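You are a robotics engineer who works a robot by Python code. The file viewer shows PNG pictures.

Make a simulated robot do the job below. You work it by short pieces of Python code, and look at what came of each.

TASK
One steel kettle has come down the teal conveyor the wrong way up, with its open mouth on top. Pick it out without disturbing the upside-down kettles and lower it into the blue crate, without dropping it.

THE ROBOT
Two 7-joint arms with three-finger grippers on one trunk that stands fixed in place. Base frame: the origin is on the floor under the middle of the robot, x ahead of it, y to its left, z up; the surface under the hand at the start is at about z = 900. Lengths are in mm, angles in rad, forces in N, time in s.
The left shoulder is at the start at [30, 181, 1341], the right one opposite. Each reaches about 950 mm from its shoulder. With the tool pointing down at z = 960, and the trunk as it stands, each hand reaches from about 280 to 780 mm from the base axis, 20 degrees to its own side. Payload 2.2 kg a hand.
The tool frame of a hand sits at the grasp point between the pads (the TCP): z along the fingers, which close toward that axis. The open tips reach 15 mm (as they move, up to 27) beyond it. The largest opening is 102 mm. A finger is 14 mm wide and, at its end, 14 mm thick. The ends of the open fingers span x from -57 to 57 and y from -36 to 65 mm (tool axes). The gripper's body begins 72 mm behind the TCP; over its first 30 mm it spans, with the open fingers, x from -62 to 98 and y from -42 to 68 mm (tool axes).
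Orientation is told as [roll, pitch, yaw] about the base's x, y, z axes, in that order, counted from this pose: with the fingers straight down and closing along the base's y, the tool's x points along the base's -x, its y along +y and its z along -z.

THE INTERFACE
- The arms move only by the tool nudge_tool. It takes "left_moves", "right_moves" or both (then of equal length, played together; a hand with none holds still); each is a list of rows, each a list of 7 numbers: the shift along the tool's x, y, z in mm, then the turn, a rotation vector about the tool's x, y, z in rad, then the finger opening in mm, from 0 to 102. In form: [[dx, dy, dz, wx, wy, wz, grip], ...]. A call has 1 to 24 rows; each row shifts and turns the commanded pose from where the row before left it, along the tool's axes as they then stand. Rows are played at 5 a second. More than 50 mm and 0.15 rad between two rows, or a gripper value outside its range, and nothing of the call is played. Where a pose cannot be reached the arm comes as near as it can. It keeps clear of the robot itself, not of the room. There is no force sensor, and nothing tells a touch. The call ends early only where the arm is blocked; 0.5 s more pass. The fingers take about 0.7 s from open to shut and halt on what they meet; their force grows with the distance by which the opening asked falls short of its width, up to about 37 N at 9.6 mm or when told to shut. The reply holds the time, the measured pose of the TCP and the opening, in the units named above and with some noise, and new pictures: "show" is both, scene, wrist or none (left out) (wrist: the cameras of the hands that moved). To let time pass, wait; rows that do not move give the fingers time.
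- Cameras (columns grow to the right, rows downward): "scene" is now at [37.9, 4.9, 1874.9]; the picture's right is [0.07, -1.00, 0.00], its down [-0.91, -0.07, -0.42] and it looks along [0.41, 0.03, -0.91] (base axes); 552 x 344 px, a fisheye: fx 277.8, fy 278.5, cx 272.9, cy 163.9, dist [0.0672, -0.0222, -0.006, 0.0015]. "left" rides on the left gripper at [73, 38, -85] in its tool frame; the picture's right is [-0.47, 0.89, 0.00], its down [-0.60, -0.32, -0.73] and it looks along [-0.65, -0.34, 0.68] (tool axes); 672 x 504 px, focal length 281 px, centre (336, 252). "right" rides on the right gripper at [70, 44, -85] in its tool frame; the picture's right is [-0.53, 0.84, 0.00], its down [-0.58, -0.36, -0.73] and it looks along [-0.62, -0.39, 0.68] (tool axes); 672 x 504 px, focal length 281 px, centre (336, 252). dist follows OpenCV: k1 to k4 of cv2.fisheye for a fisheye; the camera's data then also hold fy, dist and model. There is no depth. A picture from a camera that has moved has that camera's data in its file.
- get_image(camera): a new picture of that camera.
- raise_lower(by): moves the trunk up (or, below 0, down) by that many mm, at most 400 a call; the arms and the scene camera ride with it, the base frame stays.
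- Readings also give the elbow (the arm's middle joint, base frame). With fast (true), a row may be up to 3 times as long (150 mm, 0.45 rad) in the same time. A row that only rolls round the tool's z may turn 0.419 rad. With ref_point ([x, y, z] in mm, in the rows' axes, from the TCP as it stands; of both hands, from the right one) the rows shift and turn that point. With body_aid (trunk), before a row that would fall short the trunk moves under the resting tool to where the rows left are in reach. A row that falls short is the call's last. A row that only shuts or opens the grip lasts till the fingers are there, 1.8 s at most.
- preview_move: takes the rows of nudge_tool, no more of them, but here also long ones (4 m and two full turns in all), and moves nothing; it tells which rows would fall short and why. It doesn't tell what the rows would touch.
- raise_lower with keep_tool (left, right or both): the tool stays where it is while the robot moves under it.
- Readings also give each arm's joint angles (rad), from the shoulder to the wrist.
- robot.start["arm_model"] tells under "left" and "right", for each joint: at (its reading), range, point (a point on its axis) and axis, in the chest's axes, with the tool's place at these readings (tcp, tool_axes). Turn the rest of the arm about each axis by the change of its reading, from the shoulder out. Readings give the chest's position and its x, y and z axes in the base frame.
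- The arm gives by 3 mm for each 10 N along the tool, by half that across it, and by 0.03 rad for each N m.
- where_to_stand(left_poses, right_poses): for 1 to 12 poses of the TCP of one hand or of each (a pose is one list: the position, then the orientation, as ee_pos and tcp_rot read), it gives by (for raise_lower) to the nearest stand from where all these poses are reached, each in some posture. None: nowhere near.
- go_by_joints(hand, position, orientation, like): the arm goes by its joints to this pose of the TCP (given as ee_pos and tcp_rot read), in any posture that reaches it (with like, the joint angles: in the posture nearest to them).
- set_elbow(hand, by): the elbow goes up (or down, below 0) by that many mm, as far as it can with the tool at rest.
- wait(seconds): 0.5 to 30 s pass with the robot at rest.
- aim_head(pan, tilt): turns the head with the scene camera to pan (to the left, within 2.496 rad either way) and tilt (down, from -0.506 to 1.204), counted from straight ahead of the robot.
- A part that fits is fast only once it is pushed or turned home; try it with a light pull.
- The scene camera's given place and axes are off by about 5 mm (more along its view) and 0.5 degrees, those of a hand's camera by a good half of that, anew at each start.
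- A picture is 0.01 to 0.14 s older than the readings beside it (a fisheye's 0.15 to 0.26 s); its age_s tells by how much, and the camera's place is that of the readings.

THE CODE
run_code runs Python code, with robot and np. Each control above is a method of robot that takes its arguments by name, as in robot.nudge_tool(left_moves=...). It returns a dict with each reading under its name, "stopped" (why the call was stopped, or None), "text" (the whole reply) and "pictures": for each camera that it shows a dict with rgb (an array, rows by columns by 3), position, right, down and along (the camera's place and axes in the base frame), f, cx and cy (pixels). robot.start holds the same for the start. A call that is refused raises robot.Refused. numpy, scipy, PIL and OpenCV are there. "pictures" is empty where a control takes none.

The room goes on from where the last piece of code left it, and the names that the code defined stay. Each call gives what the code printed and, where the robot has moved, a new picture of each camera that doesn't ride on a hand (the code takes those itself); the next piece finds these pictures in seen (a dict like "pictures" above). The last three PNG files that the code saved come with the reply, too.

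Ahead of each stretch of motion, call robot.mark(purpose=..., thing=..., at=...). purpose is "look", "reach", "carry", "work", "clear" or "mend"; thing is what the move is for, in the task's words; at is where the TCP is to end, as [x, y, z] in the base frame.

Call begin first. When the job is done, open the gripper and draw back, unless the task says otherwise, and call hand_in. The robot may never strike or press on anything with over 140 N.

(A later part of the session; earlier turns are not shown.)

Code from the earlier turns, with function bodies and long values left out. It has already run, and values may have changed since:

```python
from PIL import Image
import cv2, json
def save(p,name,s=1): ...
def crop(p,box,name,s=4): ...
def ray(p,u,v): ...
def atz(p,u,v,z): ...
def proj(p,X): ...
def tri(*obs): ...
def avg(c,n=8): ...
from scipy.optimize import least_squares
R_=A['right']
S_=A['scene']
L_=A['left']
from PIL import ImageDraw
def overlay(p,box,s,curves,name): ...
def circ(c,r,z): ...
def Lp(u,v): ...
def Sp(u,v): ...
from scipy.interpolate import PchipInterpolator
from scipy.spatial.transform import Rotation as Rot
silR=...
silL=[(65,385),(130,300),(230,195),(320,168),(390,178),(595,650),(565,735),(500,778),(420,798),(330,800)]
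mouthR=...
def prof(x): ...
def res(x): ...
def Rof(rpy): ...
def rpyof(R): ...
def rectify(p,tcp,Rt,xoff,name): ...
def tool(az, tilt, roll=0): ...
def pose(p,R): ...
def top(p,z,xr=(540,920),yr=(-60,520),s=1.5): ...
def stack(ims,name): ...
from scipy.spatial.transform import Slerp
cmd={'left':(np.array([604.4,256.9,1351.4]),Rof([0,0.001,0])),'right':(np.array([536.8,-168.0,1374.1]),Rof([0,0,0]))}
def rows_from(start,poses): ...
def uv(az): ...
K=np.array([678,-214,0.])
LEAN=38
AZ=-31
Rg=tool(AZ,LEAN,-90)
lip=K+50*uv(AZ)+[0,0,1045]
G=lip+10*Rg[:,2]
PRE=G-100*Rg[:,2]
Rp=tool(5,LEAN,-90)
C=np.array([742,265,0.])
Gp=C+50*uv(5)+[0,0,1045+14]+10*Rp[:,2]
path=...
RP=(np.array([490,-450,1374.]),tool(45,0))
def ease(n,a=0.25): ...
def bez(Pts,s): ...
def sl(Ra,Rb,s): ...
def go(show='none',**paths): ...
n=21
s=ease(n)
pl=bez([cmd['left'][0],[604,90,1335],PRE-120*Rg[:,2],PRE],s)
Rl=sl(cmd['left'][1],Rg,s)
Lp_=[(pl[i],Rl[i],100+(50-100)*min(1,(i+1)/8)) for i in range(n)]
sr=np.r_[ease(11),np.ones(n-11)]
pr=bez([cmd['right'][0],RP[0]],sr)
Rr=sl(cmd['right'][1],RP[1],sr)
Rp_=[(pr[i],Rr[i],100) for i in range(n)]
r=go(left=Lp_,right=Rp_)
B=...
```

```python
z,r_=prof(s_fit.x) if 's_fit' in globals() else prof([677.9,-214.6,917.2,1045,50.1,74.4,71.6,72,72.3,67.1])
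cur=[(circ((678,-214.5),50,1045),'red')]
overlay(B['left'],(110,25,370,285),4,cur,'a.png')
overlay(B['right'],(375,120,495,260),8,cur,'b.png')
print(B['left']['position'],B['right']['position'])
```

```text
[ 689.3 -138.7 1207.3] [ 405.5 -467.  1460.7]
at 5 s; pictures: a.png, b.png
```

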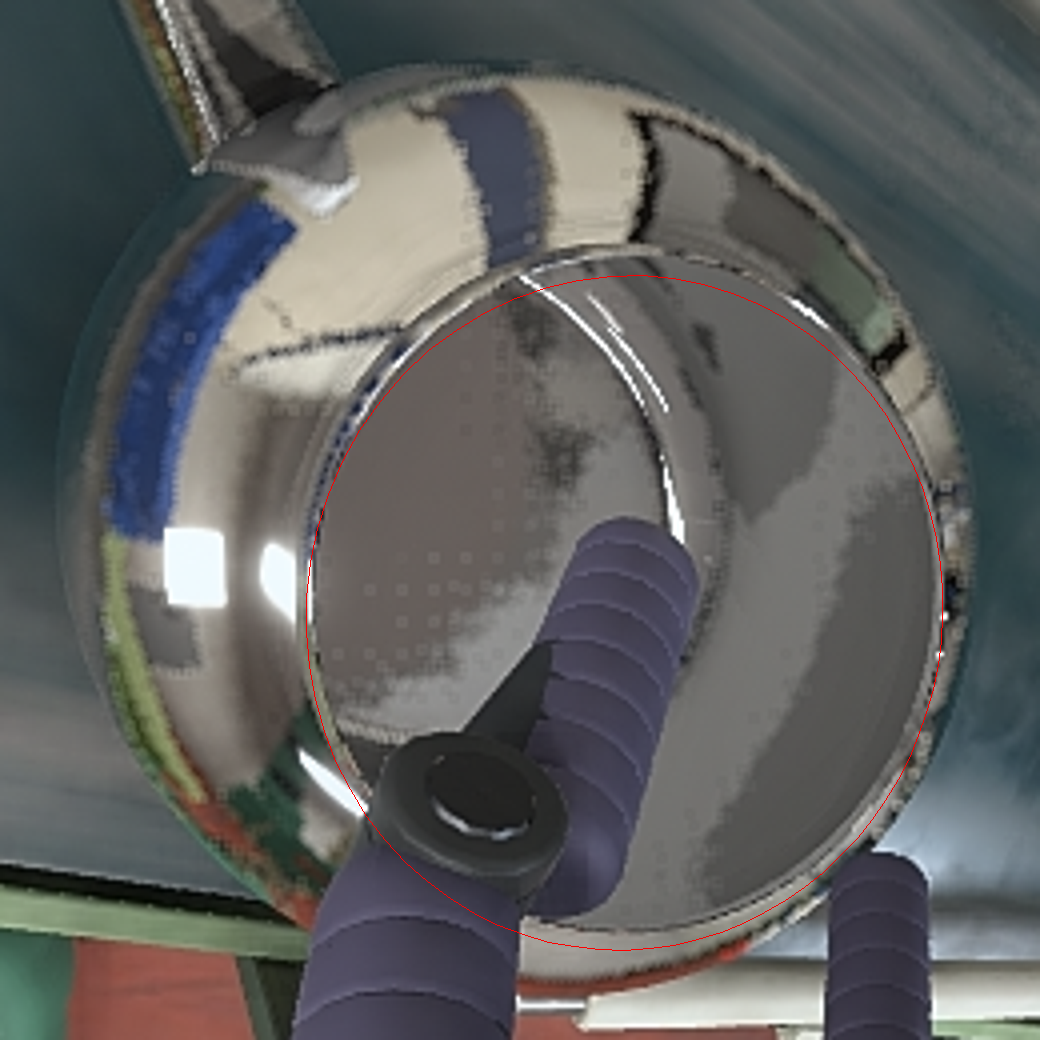

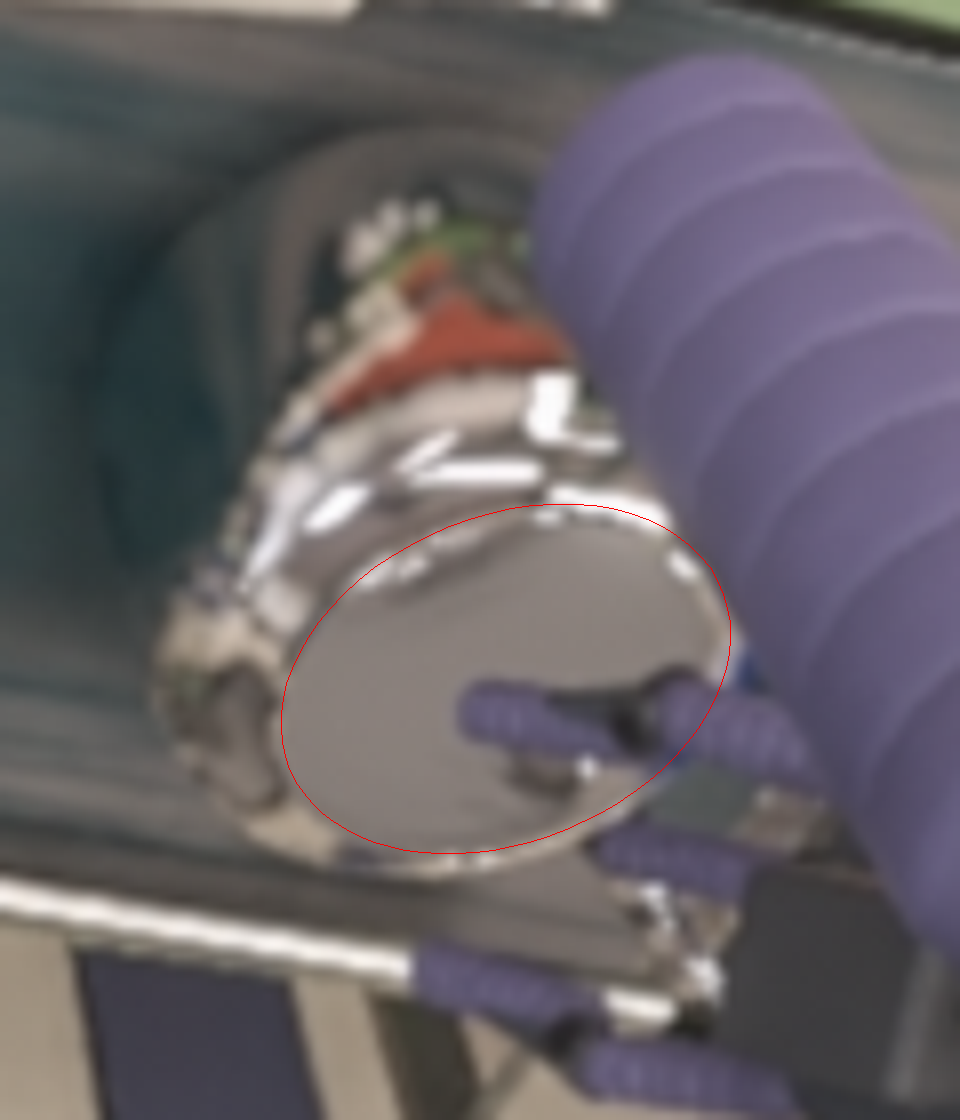

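```python
LB,RB=B['left'],B['right']
m2=[(314,600),(326,505),(360,425),(420,350),(500,289),(580,260),(660,257),(740,280),(820,330),(880,400),(922,490),(937,590),(930,690),(897,780),(840,850),(770,900),(690,926),(610,932),(540,923),(335,735),(318,670)]
s2=[(57,500),(65,400),(100,300),(150,222),(400,70),(480,63),(560,69),(640,88),(720,125),(800,183),(870,260),(925,350),(960,450),(974,550),(968,650),(945,745),(905,825),(750,950),(650,986),(560,996),(290,922),(200,850),(120,740),(75,620)]
m3=[(283,720),(300,650),(370,585),(450,540),(560,518),(660,545),(715,630),(590,825),(520,850),(440,857),(350,835),(300,790)]
s3=[(152,690),(175,760),(235,828),(320,866),(410,877),(490,866),(150,600),(105,500),(98,380),(150,260),(250,180),(350,138),(450,128)]
views=[ (R_,[(295+u/7,65+v/7) for u,v in silR],[(295+u/7,65+v/7) for u,v in mouthR],1.0,2.0),
        (L_,[(100+u/7,140+v/7) for u,v in silL],[],1.0,2.5),
        (LB,[(110+u/4,25+v/4) for u,v in s2],[(110+u/4,25+v/4) for u,v in m2],2.5,0.7),
        (RB,[(375+u/8,120+v/8) for u,v in s3],[(375+u/8,120+v/8) for u,v in m3],1.0,2.0)]
VR=[([ray(p,*q) for q in a],[ray(p,*q) for q in b],w_,sg) for p,a,b,w_,sg in views]
dz=np.array([145,135,100,60,40,25,15,8,3,0.])
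def prof2(x):
    f=PchipInterpolator(x[2]-dz,x[4:14]); z=x[2]-np.r_[np.linspace(145,42,30),np.linspace(40,0,60)]; return z,f(z)
r0=np.array([66,73,73,72.5,72,70,66,60,54,52])
def res2(x):
    z,r=prof2(x); out=[]
    for k,(a,b,w_,sg) in enumerate(VR):
        sh=np.r_[x[14+2*k:16+2*k],0]
        for o,d in a:
            X=o+sh+np.outer((z-o[2])/d[2],d); out.append(w_*np.min(np.hypot(X[:,0]-x[0],X[:,1]-x[1])-r))
        for o,d in b:
            X=o+sh+d*(x[2]-o[2])/d[2]; out.append(w_*(np.hypot(X[0]-x[0],X[1]-x[1])-x[3]))
        out+=list(2*sh[:2]/sg)
    sl_=np.arctan2(np.diff(x[4:14]),-np.diff(dz))
    out+=list(0.08*(x[4:14]-r0))+list(2*np.diff(sl_[1:-1],2))+[x[13]-x[3]-2]
    return np.array(out)
f2=least_squares(res2,np.r_[680,-213,1045,50,r0,np.zeros(8)])
print(f2.x[:4],f2.x[4:14],f2.x[14:],np.std(f2.fun))
z,r_=prof2(f2.x); c=f2.x[:2]
cur=[(circ(c-f2.x[18:20],f2.x[4+i],f2.x[2]-dz[i]),'yellow') for i in (3,4,5,6,7)]+[(circ(c-f2.x[18:20],f2.x[3],f2.x[2]),'red')]
overlay(LB,(110,25,370,285),4,cur,'a.png')
cur=[(circ(c-f2.x[20:22],f2.x[4+i],f2.x[2]-dz[i]),'yellow') for i in (0,1,4,5,6,7)]+[(circ(c-f2.x[20:22],f2.x[3],f2.x[2]),'red')]
overlay(RB,(375,120,495,260),8,cur,'b.png')
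```

```text
[ 679.9 -213.9 1046.2   49.2] [53.8 74.2 73.  71.3 75.1 72.8 66.4 62.6 57.5 51.1] [ 2.1  0.8 -0.2  3.1 -0.2 -0.5 -0.3  1.7] 1.3875819351866285
at 5 s; pictures: a.png, b.png
```

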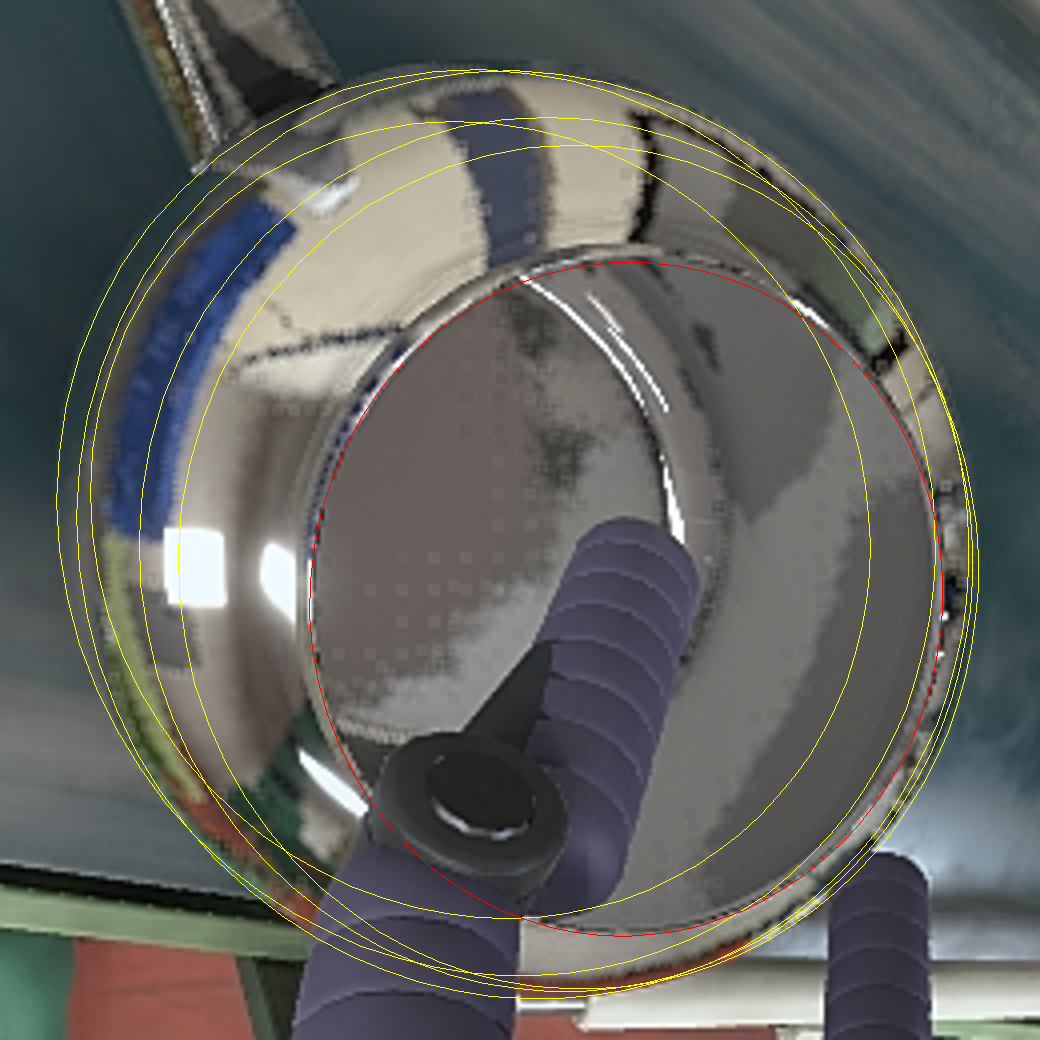

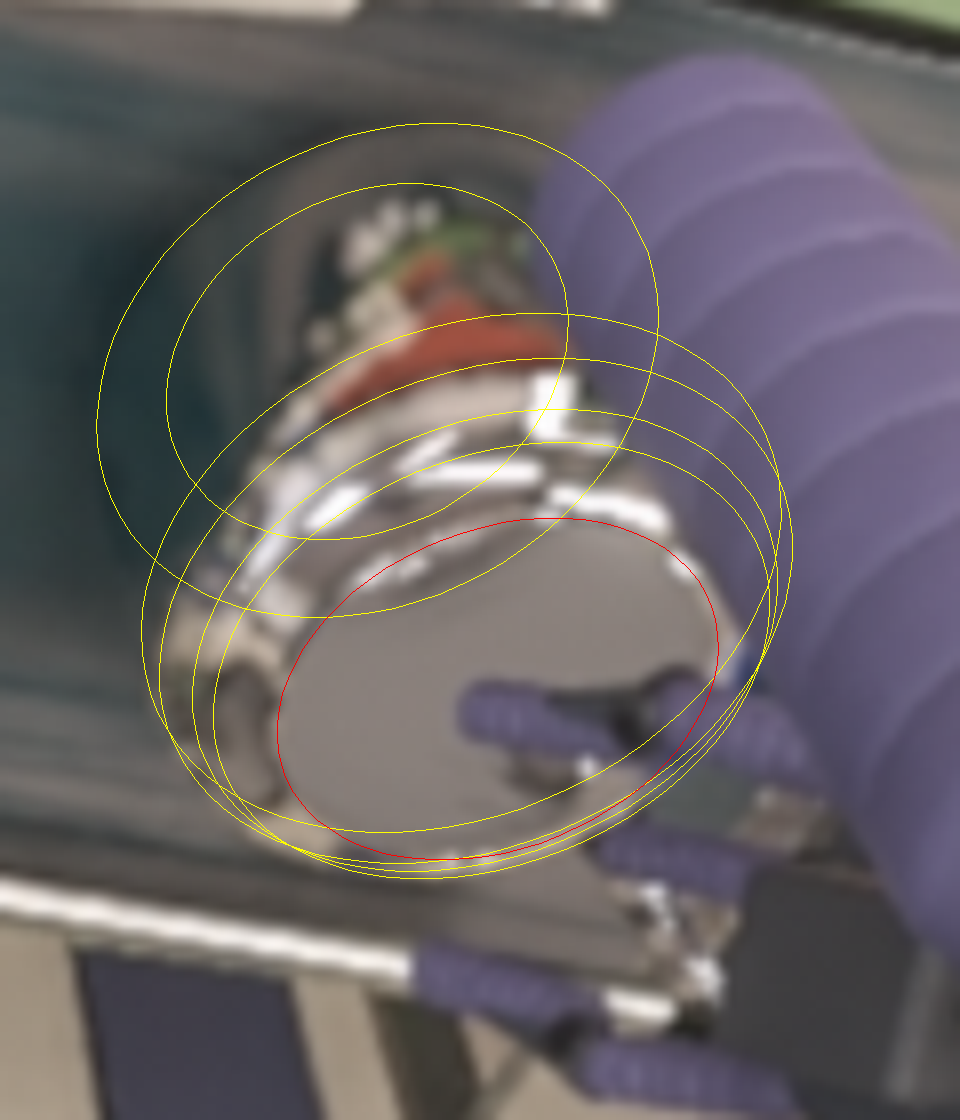

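```python
K=np.array([680.1,-213.5,0.]); ZT=1046.2
pf=PchipInterpolator([-145,-135,-100,-60,-40,-25,-15,-8,-3,0],[62,73,74,74.5,74.5,72.5,67.5,62.6,57.5,51])
zz=np.linspace(-145,0,300); outer=np.stack([pf(zz),zz+ZT],1)
tn=np.gradient(outer,axis=0); tn/=np.linalg.norm(tn,axis=1)[:,None]; inner=outer-2.5*np.stack([tn[:,1],-tn[:,0]],1)
surf=np.r_[outer,inner,[[49.2,ZT],[49.2,ZT-2.5]]]
def clear(p,R,w):
    out=[]
    for a in (90,210,330):
        rho=w/2+7; kz=-76+np.sqrt(57**2-(w/2+14-27)**2)
        Z=np.linspace(kz,kz+47.5-5,30); X=p+np.stack([np.full(30,rho*np.cos(np.radians(a))),np.full(30,rho*np.sin(np.radians(a))),Z],1)@R.T
        rz=np.stack([np.hypot(X[:,0]-K[0],X[:,1]-K[1]),X[:,2]],1)
        out.append(np.min(np.linalg.norm(rz[:,None]-surf[None],axis=2))-7)
    return np.array(out)
U=Rg[:,2]; N=Rg[:,1]
lip=K+49.2*uv(AZ)+[0,0,ZT-2]
G=lip+9.5*U-0.8*N; print(G, (np.array(r['left_ee_pos'])-G)@Rg)
for w_ in (48,40,30,20,15):
    print(w_,[clear(G+dn*N+dl*U,Rg,w_) for dl,dn in ((-40,-7),(-20,-7),(0,-7),(0,-3),(0,0))])
```

```text
[ 726.7 -241.5 1036.2] [  -3.6    0.3 -100.6]
48 [array([14.6,  7. ,  7. ]), array([9.4, 7. , 7. ]), array([9.3, 7. , 7. ]), array([13.3,  3.9,  3.9]), array([16.3,  1.4,  1.4])]
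40 [array([10.8,  7.5,  7.5]), array([5.3, 7.5, 7.5]), array([5.3, 7.5, 7.5]), array([9.3, 4.1, 4.1]), array([12.3,  1.5,  1.5])]
30 [array([6.3, 7.7, 7.7]), array([0.3, 7.4, 7.4]), array([0.3, 7.1, 7.1]), array([4.3, 3.8, 3.8]), array([7.3, 1. , 1. ])]
20 [array([2.3, 7.5, 7.5]), array([-4.6,  6.7,  6.7]), array([-4.7,  6.4,  6.4]), array([-0.7,  2.9,  2.9]), array([2.3, 0. , 0. ])]
15 [array([0.9, 7.3, 7.3]), array([-6.8,  6.1,  6.1]), array([-6.9,  6. ,  6. ]), array([-3.2,  2.2,  2.2]), array([-0.2, -0.7, -0.7])]
at 5 s; pictures: none, as the robot has not moved
```

```python
err=np.array(r['left_ee_pos'])-cmd['left'][0]
Gc=G-1.5*N-err*0.8
p0=cmd['left'][0]
n=7; s=ease(n,0.35)
pl=bez([p0,Gc-60*U-9*N,Gc-12*U-9*N,Gc],s)
print([ (np.round((q-Gc)@Rg,1)) for q in pl]); print([clear(q+err,Rg,48).min().round(1) for q in pl])
robot.mark(purpose='reach',thing='steel kettle with its open mouth on top',at=[float(v) for v in G])
r=go(left=[(q,Rg,50) for q in pl])
if r:
    print('TCP - G in tool axes',(np.array(r['left_ee_pos'])-G)@Rg)
    D={c:avg(c,4) for c in ['left','right']}
    overlay(D['left'],(0,0,672,504),2,[(circ(K,49.2,ZT),'red')],'a.png')
    overlay(D['right'],(375,120,495,260),8,[(circ(K,49.2,ZT),'red')],'b.png')
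```

```text
[array([ -2.8,   0.8, -96.3]), array([ -2. ,  -2.1, -83.1]), array([ -1. ,  -5.2, -61.2]), array([ -0.4,  -6.5, -39.1]), array([ -0.1,  -5.3, -17.1]), array([-0. , -2.2, -4. ]), array([0., 0., 0.])]
[np.float64(35.6), np.float64(25.7), np.float64(12.4), np.float64(7.3), np.float64(6.7), np.float64(4.2), np.float64(2.5)]
clock: 7.4
left_ee_pos: [726.7, -239.4, 1036.3]
left_tcp_rot: [0.66, -0.001, -2.106]
left_width: 48.4
left_joint angles: [-0.463, 1.478, -0.007, 0.934, -0.792, 0.302, -1.033]
left_elbow: [368.4, 21.0, 1397.2]
right_ee_pos: [487.1, -450.6, 1376.0]
right_tcp_rot: [0.001, 0.002, 0.781]
right_width: 99.6
right_joint angles: [0.335, 0.143, 0.237, 1.307, -0.34, 1.346, -1.059]
right_elbow: [153.1, -339.8, 1648.4]
left joints allow a turn about the tool's z of: [1.92, -4.363]
trunk travel left (down, up): [-425.0, 115.0]
chest position: [3.7, -2.6, 1339.3]
chest axes: [[1.0, 0.0, -0.0035], [0.0, 1.0, 0.0022], [0.0035, -0.0022, 1.0]]
head pan, tilt: [0.073, 1.14]
left err [-0.1  0.2  0.8] [0.  0.2 0.3]
TCP - G in tool axes [ 1.8 -0.8 -0.8]
at 7 s; pictures: scene, a.png, b.png
```

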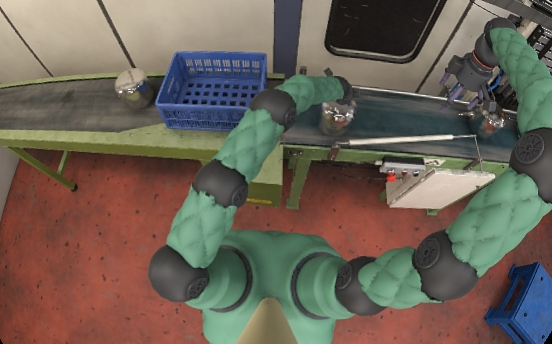

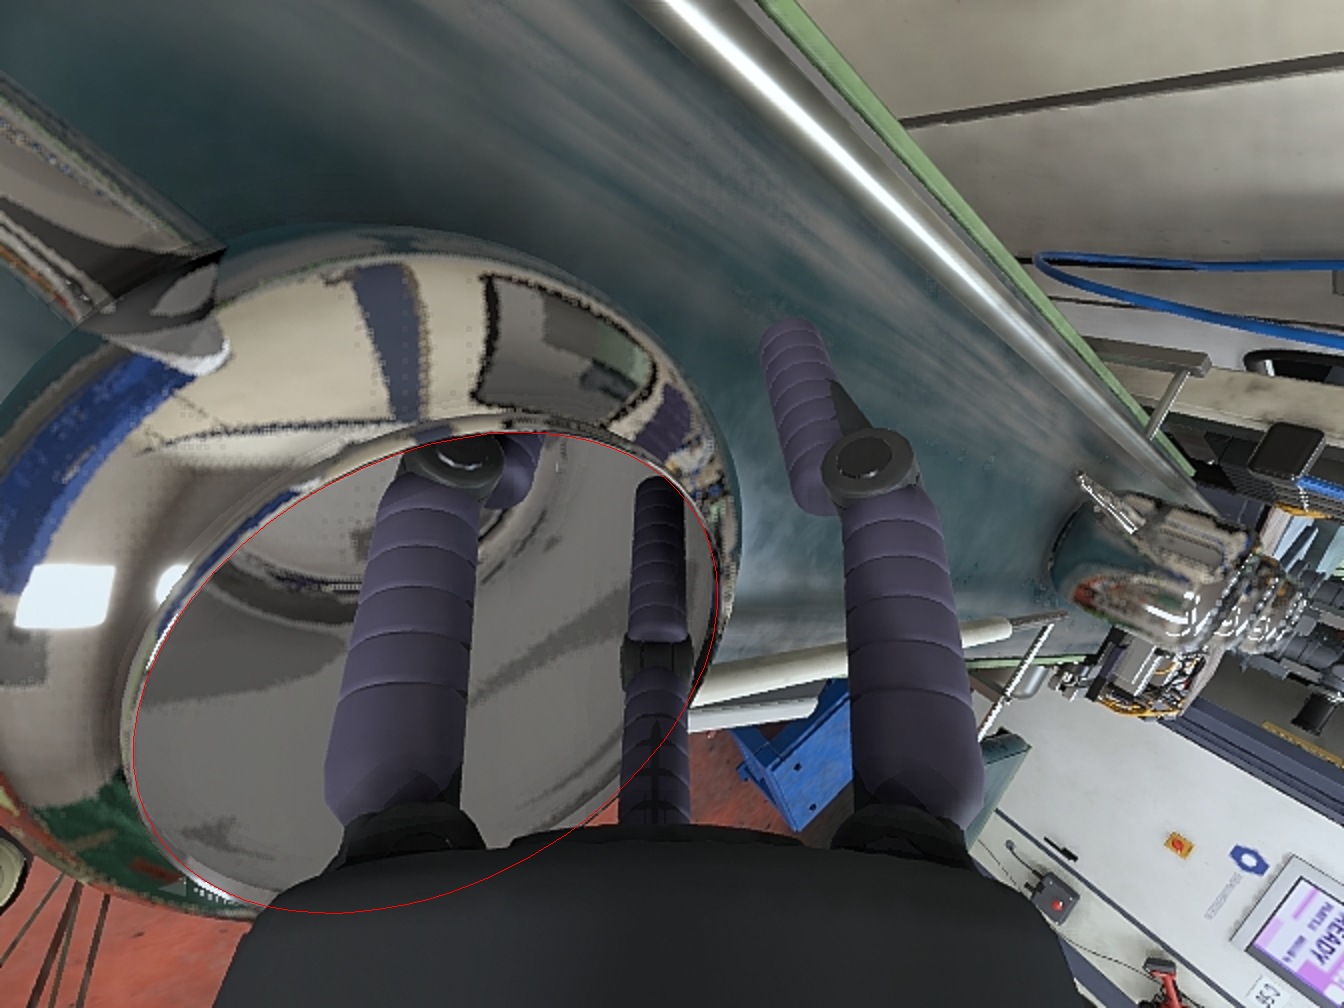

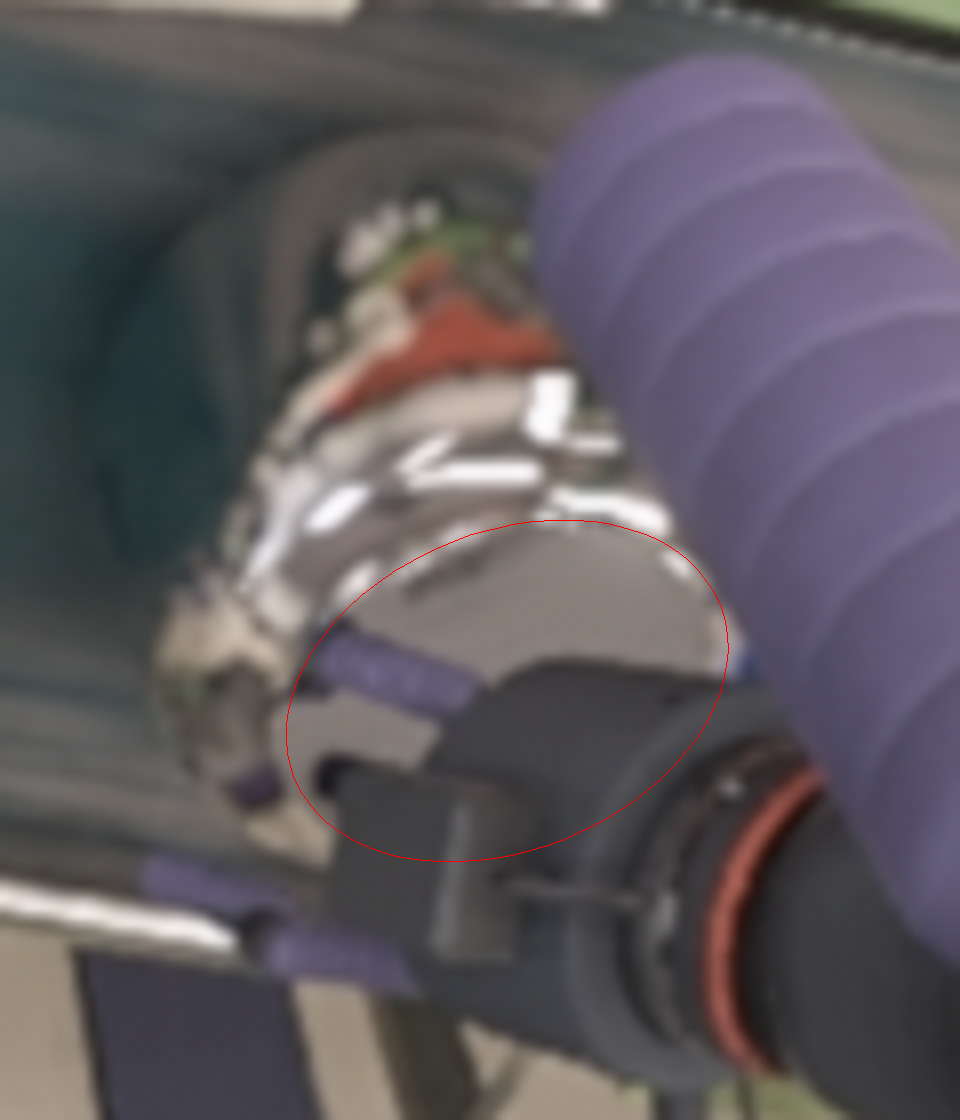

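```python
robot.mark(purpose='reach',thing='steel kettle with its open mouth on top',at=[float(v) for v in G])
r=go(left=[(*cmd['left'],22),(*cmd['left'],0)])
E={c:avg(c,3) for c in ['left','right']}
overlay(E['left'],(0,0,672,504),2,[(circ(K,49.2,ZT),'red')],'a.png')
overlay(E['right'],(375,120,495,260),8,[(circ(K,49.2,ZT),'red')],'b.png')
```

```text
clock: 9.2
left_ee_pos: [726.3, -239.6, 1037.6]
left_tcp_rot: [0.658, 0.002, -2.114]
left_width: 16.9
left_joint angles: [-0.461, 1.484, -0.017, 0.932, -0.763, 0.307, -1.073]
left_elbow: [368.4, 21.0, 1397.2]
right_ee_pos: [487.1, -450.8, 1375.9]
right_tcp_rot: [0.001, 0.002, 0.781]
right_width: 99.6
right_joint angles: [0.335, 0.143, 0.237, 1.307, -0.34, 1.346, -1.059]
right_elbow: [153.1, -339.8, 1648.4]
left joints allow a turn about the tool's z of: [1.92, -4.363]
trunk travel left (down, up): [-425.0, 115.0]
chest position: [3.6, -3.3, 1341.0]
chest axes: [[1.0, -0.0001, -0.0035], [0.0001, 1.0, 0.0024], [0.0035, -0.0024, 1.0]]
head pan, tilt: [0.073, 1.14]
left err [-0.5  0.   2.1] [ 0.3  0.2 -0.1]
at 9 s; pictures: scene, a.png, b.png
```

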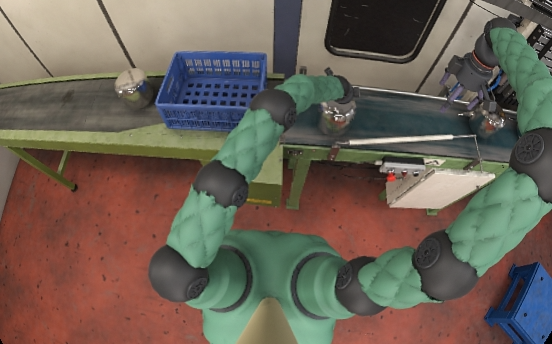

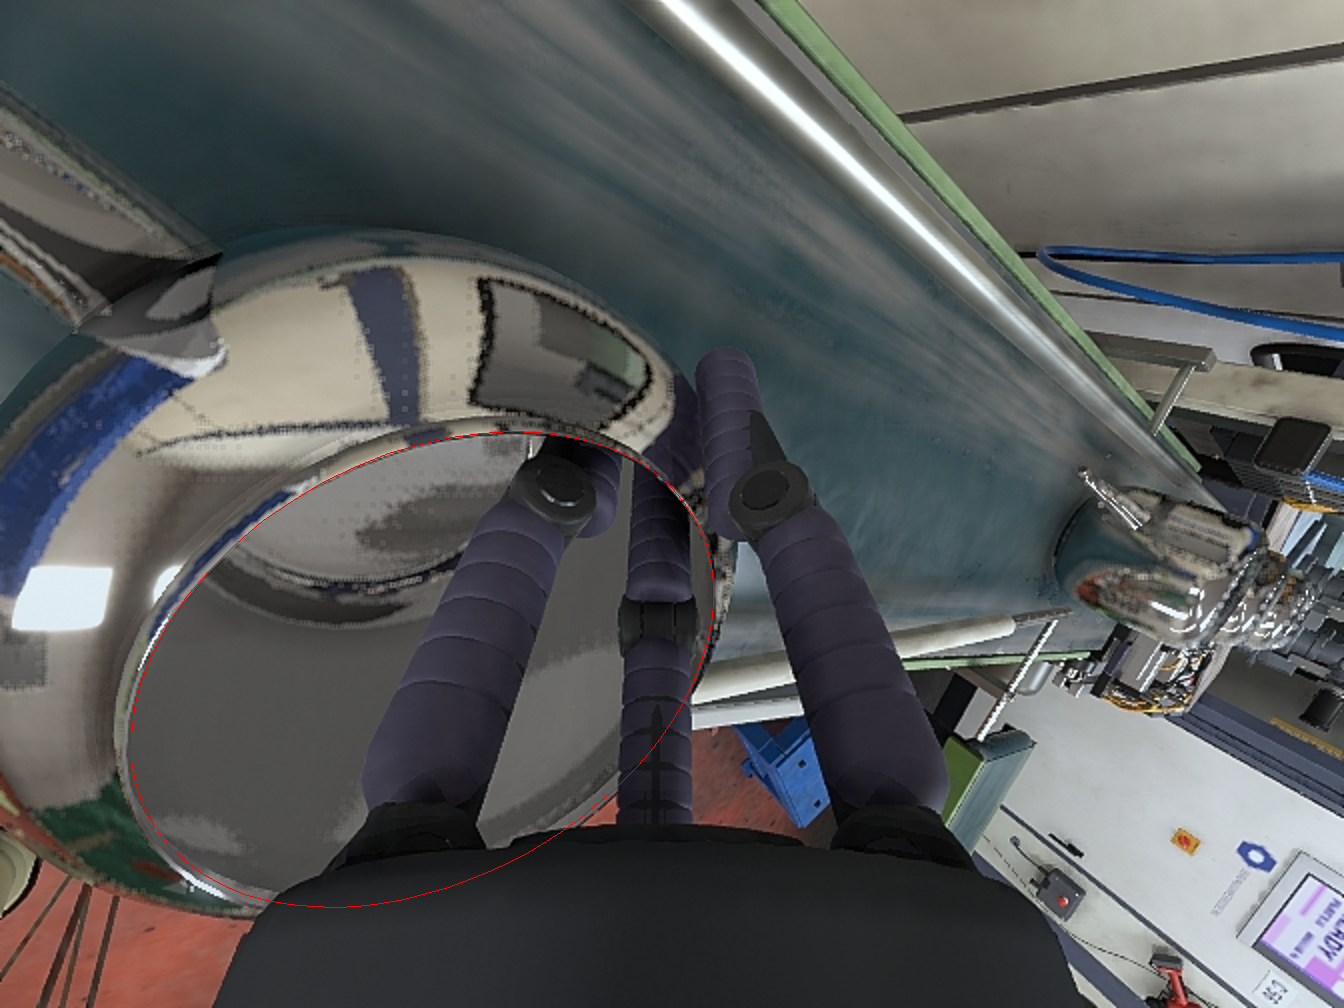

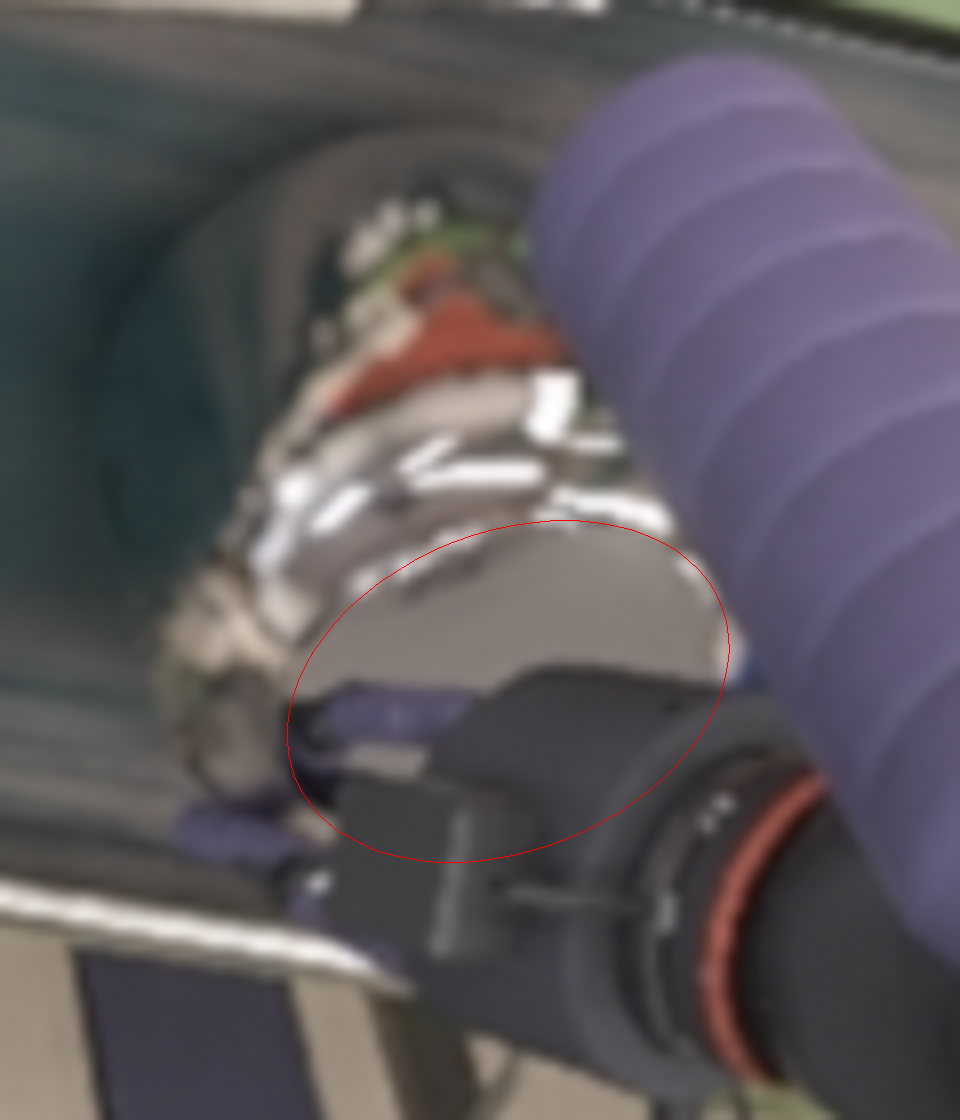

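```python
pg,Rgm=np.array(r['left_ee_pos']),Rof(r['left_tcp_rot'])
mouth_t=(circ(K,49.2,ZT)-pg)@Rgm   # mouth circle in tool frame
p0=cmd['left'][0]
robot.mark(purpose='carry',thing='steel kettle with its open mouth on top',at=[float(v) for v in p0+[0,0,35]])
r=go(left=[(p0+[0,0,35*t],Rg,0) for t in ease(4,0.5)])
def held(r,X): return X@Rof(r['left_tcp_rot']).T+np.array(r['left_ee_pos'])
F={c:avg(c,3) for c in ['left','right']}
overlay(F['left'],(0,0,672,504),2,[(held(r,mouth_t),'red')],'a.png')
overlay(F['right'],(375,120,495,260),8,[(held(r,mouth_t),'red')],'b.png')
```

```text
clock: 11.0
left_ee_pos: [725.1, -240.4, 1071.7]
left_tcp_rot: [0.666, -0.002, -2.117]
left_width: 16.6
left_joint angles: [-0.476, 1.412, -0.017, 0.984, -0.735, 0.321, -1.089]
left_elbow: [364.6, 29.0, 1425.4]
right_ee_pos: [487.3, -450.7, 1375.9]
right_tcp_rot: [0.001, 0.002, 0.781]
right_width: 99.6
right_joint angles: [0.335, 0.143, 0.237, 1.309, -0.34, 1.346, -1.059]
right_elbow: [153.1, -339.8, 1648.4]
left joints allow a turn about the tool's z of: [1.92, -4.363]
trunk travel left (down, up): [-425.0, 115.0]
chest position: [4.1, -3.1, 1341.0]
chest axes: [[1.0, 0.0, -0.0038], [0.0, 1.0, 0.0023], [0.0038, -0.0023, 1.0]]
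head pan, tilt: [0.073, 1.14]
left err [-1.7 -0.8  1.2] [-0.2 -0.1 -0.3]
at 11 s; pictures: scene, a.png, b.png
```

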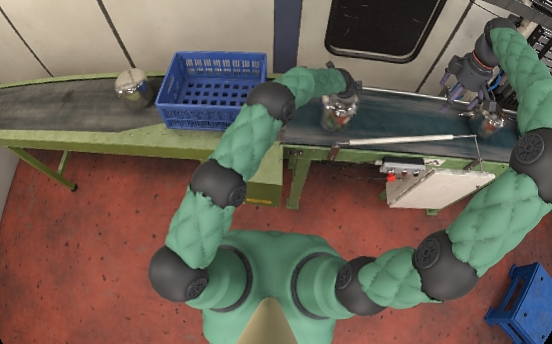

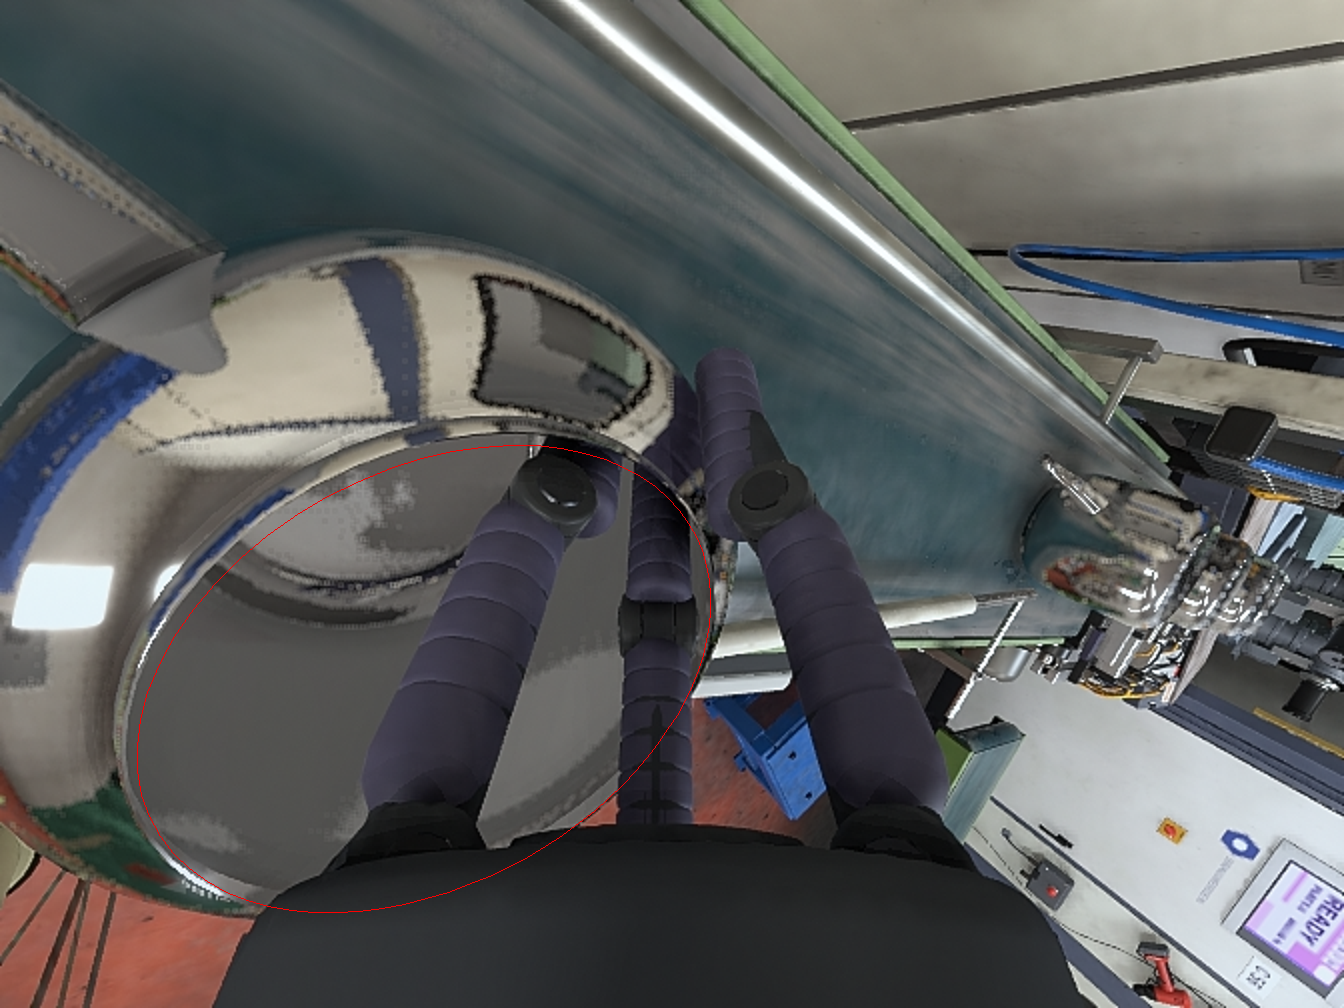

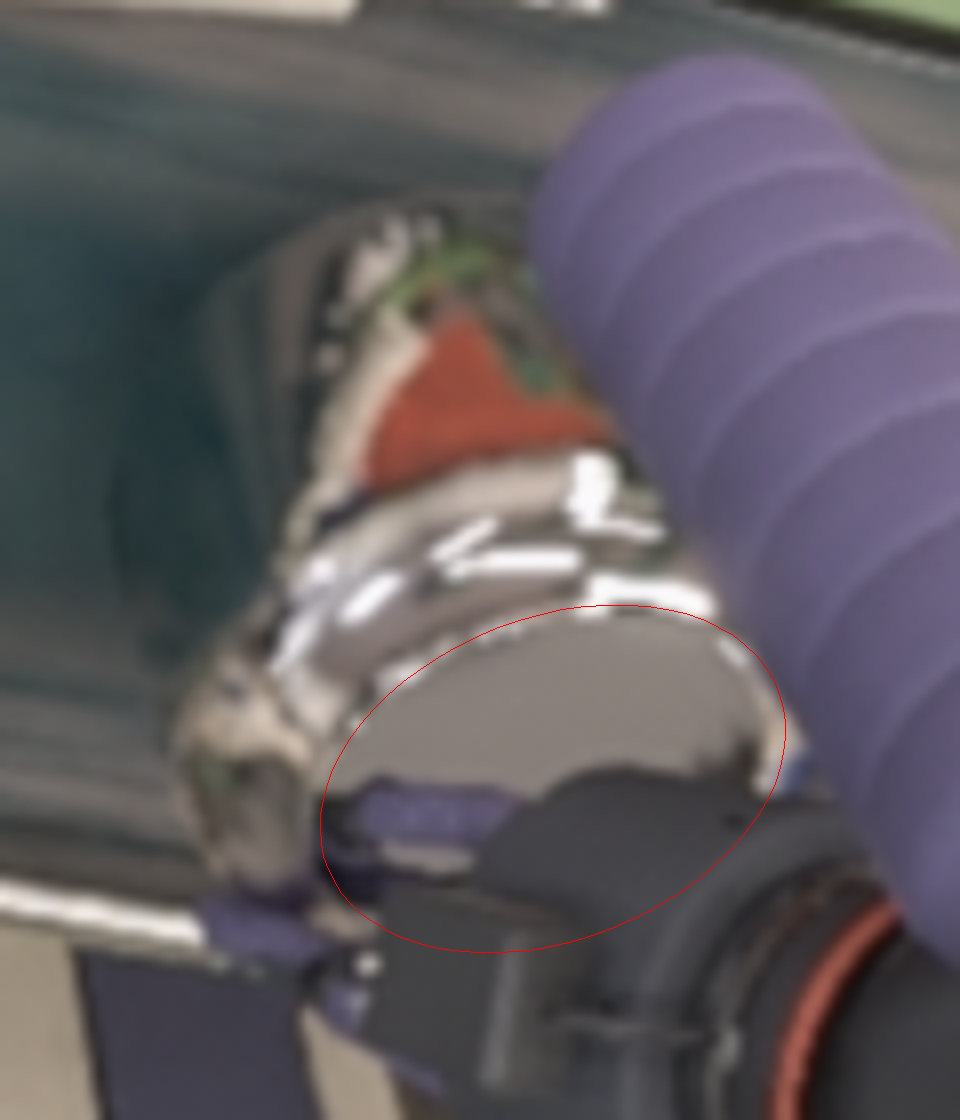

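```python
base_t=Rgm.T@(K+[0,0,900]-pg)   # centre of the kettle's base in the tool frame
b0=cmd['left'][0]+Rg@base_t; C=np.array([741,262,0.]); b1=C+[0,0,955]
n=24; s=ease(n,0.2)
bs=bez([b0,b0+[0,0,190],[690,-150,1175],[715,30,1130],[740,255,1215],C+[0,0,1150],b1],s)
fr=np.clip((bs[:,1]-b0[1])/(b1[1]-b0[1]),0,1); Rs=sl(Rg,Rp,fr)
path=[(bs[i]-Rs[i]@base_t,Rs[i],0) for i in range(n)]
print(bs)
def gap(b):
    dy=max(abs(b[1]-80)-76-6,0); return np.hypot(dy,max(b[2]-1075,0))
print('least gap to the crate wall',min(gap(b) for b in bs))
a=np.array(rows_from(cmd['left'],path)); print(np.linalg.norm(a[:,:3],axis=1).max(),np.linalg.norm(a[:,3:6],axis=1).max())
print(robot.preview_move(left_moves=a.tolist())['text'])
```

```text
[[ 681.  -214.2  936.7]
 [ 681.1 -214.   949.2]
 [ 681.2 -213.   969.9]
 [ 681.7 -209.9  998.7]
 [ 682.8 -201.3 1034.9]
 [ 685.2 -184.2 1070.6]
 [ 688.8 -157.5 1099.6]
 [ 693.2 -123.9 1120.3]
 [ 698.1  -87.  1134.3]
 [ 703.   -48.8 1143.9]
 [ 708.    -9.9 1150.6]
 [ 712.9   29.3 1155. ]
 [ 717.8   68.7 1157.5]
 [ 722.7  108.2 1157.6]
 [ 727.4  147.5 1154.5]
 [ 732.   186.  1145.8]
 [ 736.2  220.7 1127.3]
 [ 739.   244.9 1096.2]
 [ 740.3  256.4 1058.3]
 [ 740.8  260.6 1021.3]
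 [ 741.   261.7  992.3]
 [ 741.   262.   971.6]
 [ 741.   262.   959.1]
 [ 741.   262.   955. ]]
least gap to the crate wall 74.7789714983407
42.49305750084735 0.05207240541724242
every row is in reach
at 11 s; pictures: scene
```

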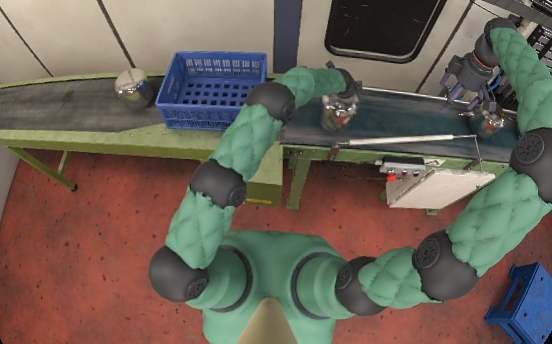

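```python
bs=bez([b0,b0+[0,0,170],[690,-150,1150],[715,30,1110],[740,255,1190],C+[0,0,1130],b1],s)
fr=np.clip((bs[:,1]-b0[1])/(b1[1]-b0[1]),0,1); Rs=sl(Rg,Rp,fr)
path=[(bs[i]-Rs[i]@base_t,Rs[i],0) for i in range(n)]
print('least gap',min(gap(b) for b in bs))
robot.mark(purpose='carry',thing='steel kettle into the blue crate',at=[float(v) for v in C+[0,0,913]-Rp@base_t])
r=go(left=path)
if r:
    H={c:avg(c,4) for c in ['left','scene']}
    overlay(H['left'],(0,0,672,504),2,[(held(r,mouth_t),'red')],'a.png')
    crop(H['scene'],(110,20,320,160),'b.png',6)
    stack([top(H['left'],913,xr=(580,920),yr=(60,500),s=2),top(L_,913,xr=(580,920),yr=(60,500),s=2)],'c.png')
```

```text
least gap 54.589114444421405
clock: 17.0
left_ee_pos: [791.8, 265.5, 1093.6]
left_tcp_rot: [0.66, 0.003, -1.484]
left_width: 16.6
left_joint angles: [0.145, 1.049, -0.07, 1.312, -1.117, 0.257, -0.737]
left_elbow: [366.2, 285.9, 1476.5]
right_ee_pos: [487.5, -449.0, 1376.6]
right_tcp_rot: [0.001, 0.002, 0.781]
right_width: 99.6
right_joint angles: [0.339, 0.145, 0.234, 1.304, -0.339, 1.351, -1.065]
right_elbow: [158.5, -339.7, 1650.8]
left joints allow a turn about the tool's z of: [2.269, -4.363]
trunk travel left (down, up): [-425.0, 115.0]
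chest position: [5.0, -0.9, 1337.9]
chest axes: [[1.0, 0.0, -0.004], [0.0, 1.0, 0.0004], [0.004, -0.0004, 1.0]]
head pan, tilt: [0.073, 1.14]
left err [-1.2 -2.9  0.7] [ 0.2  0.2 -0. ]
at 17 s; pictures: scene, a.png, b.png, c.png
```

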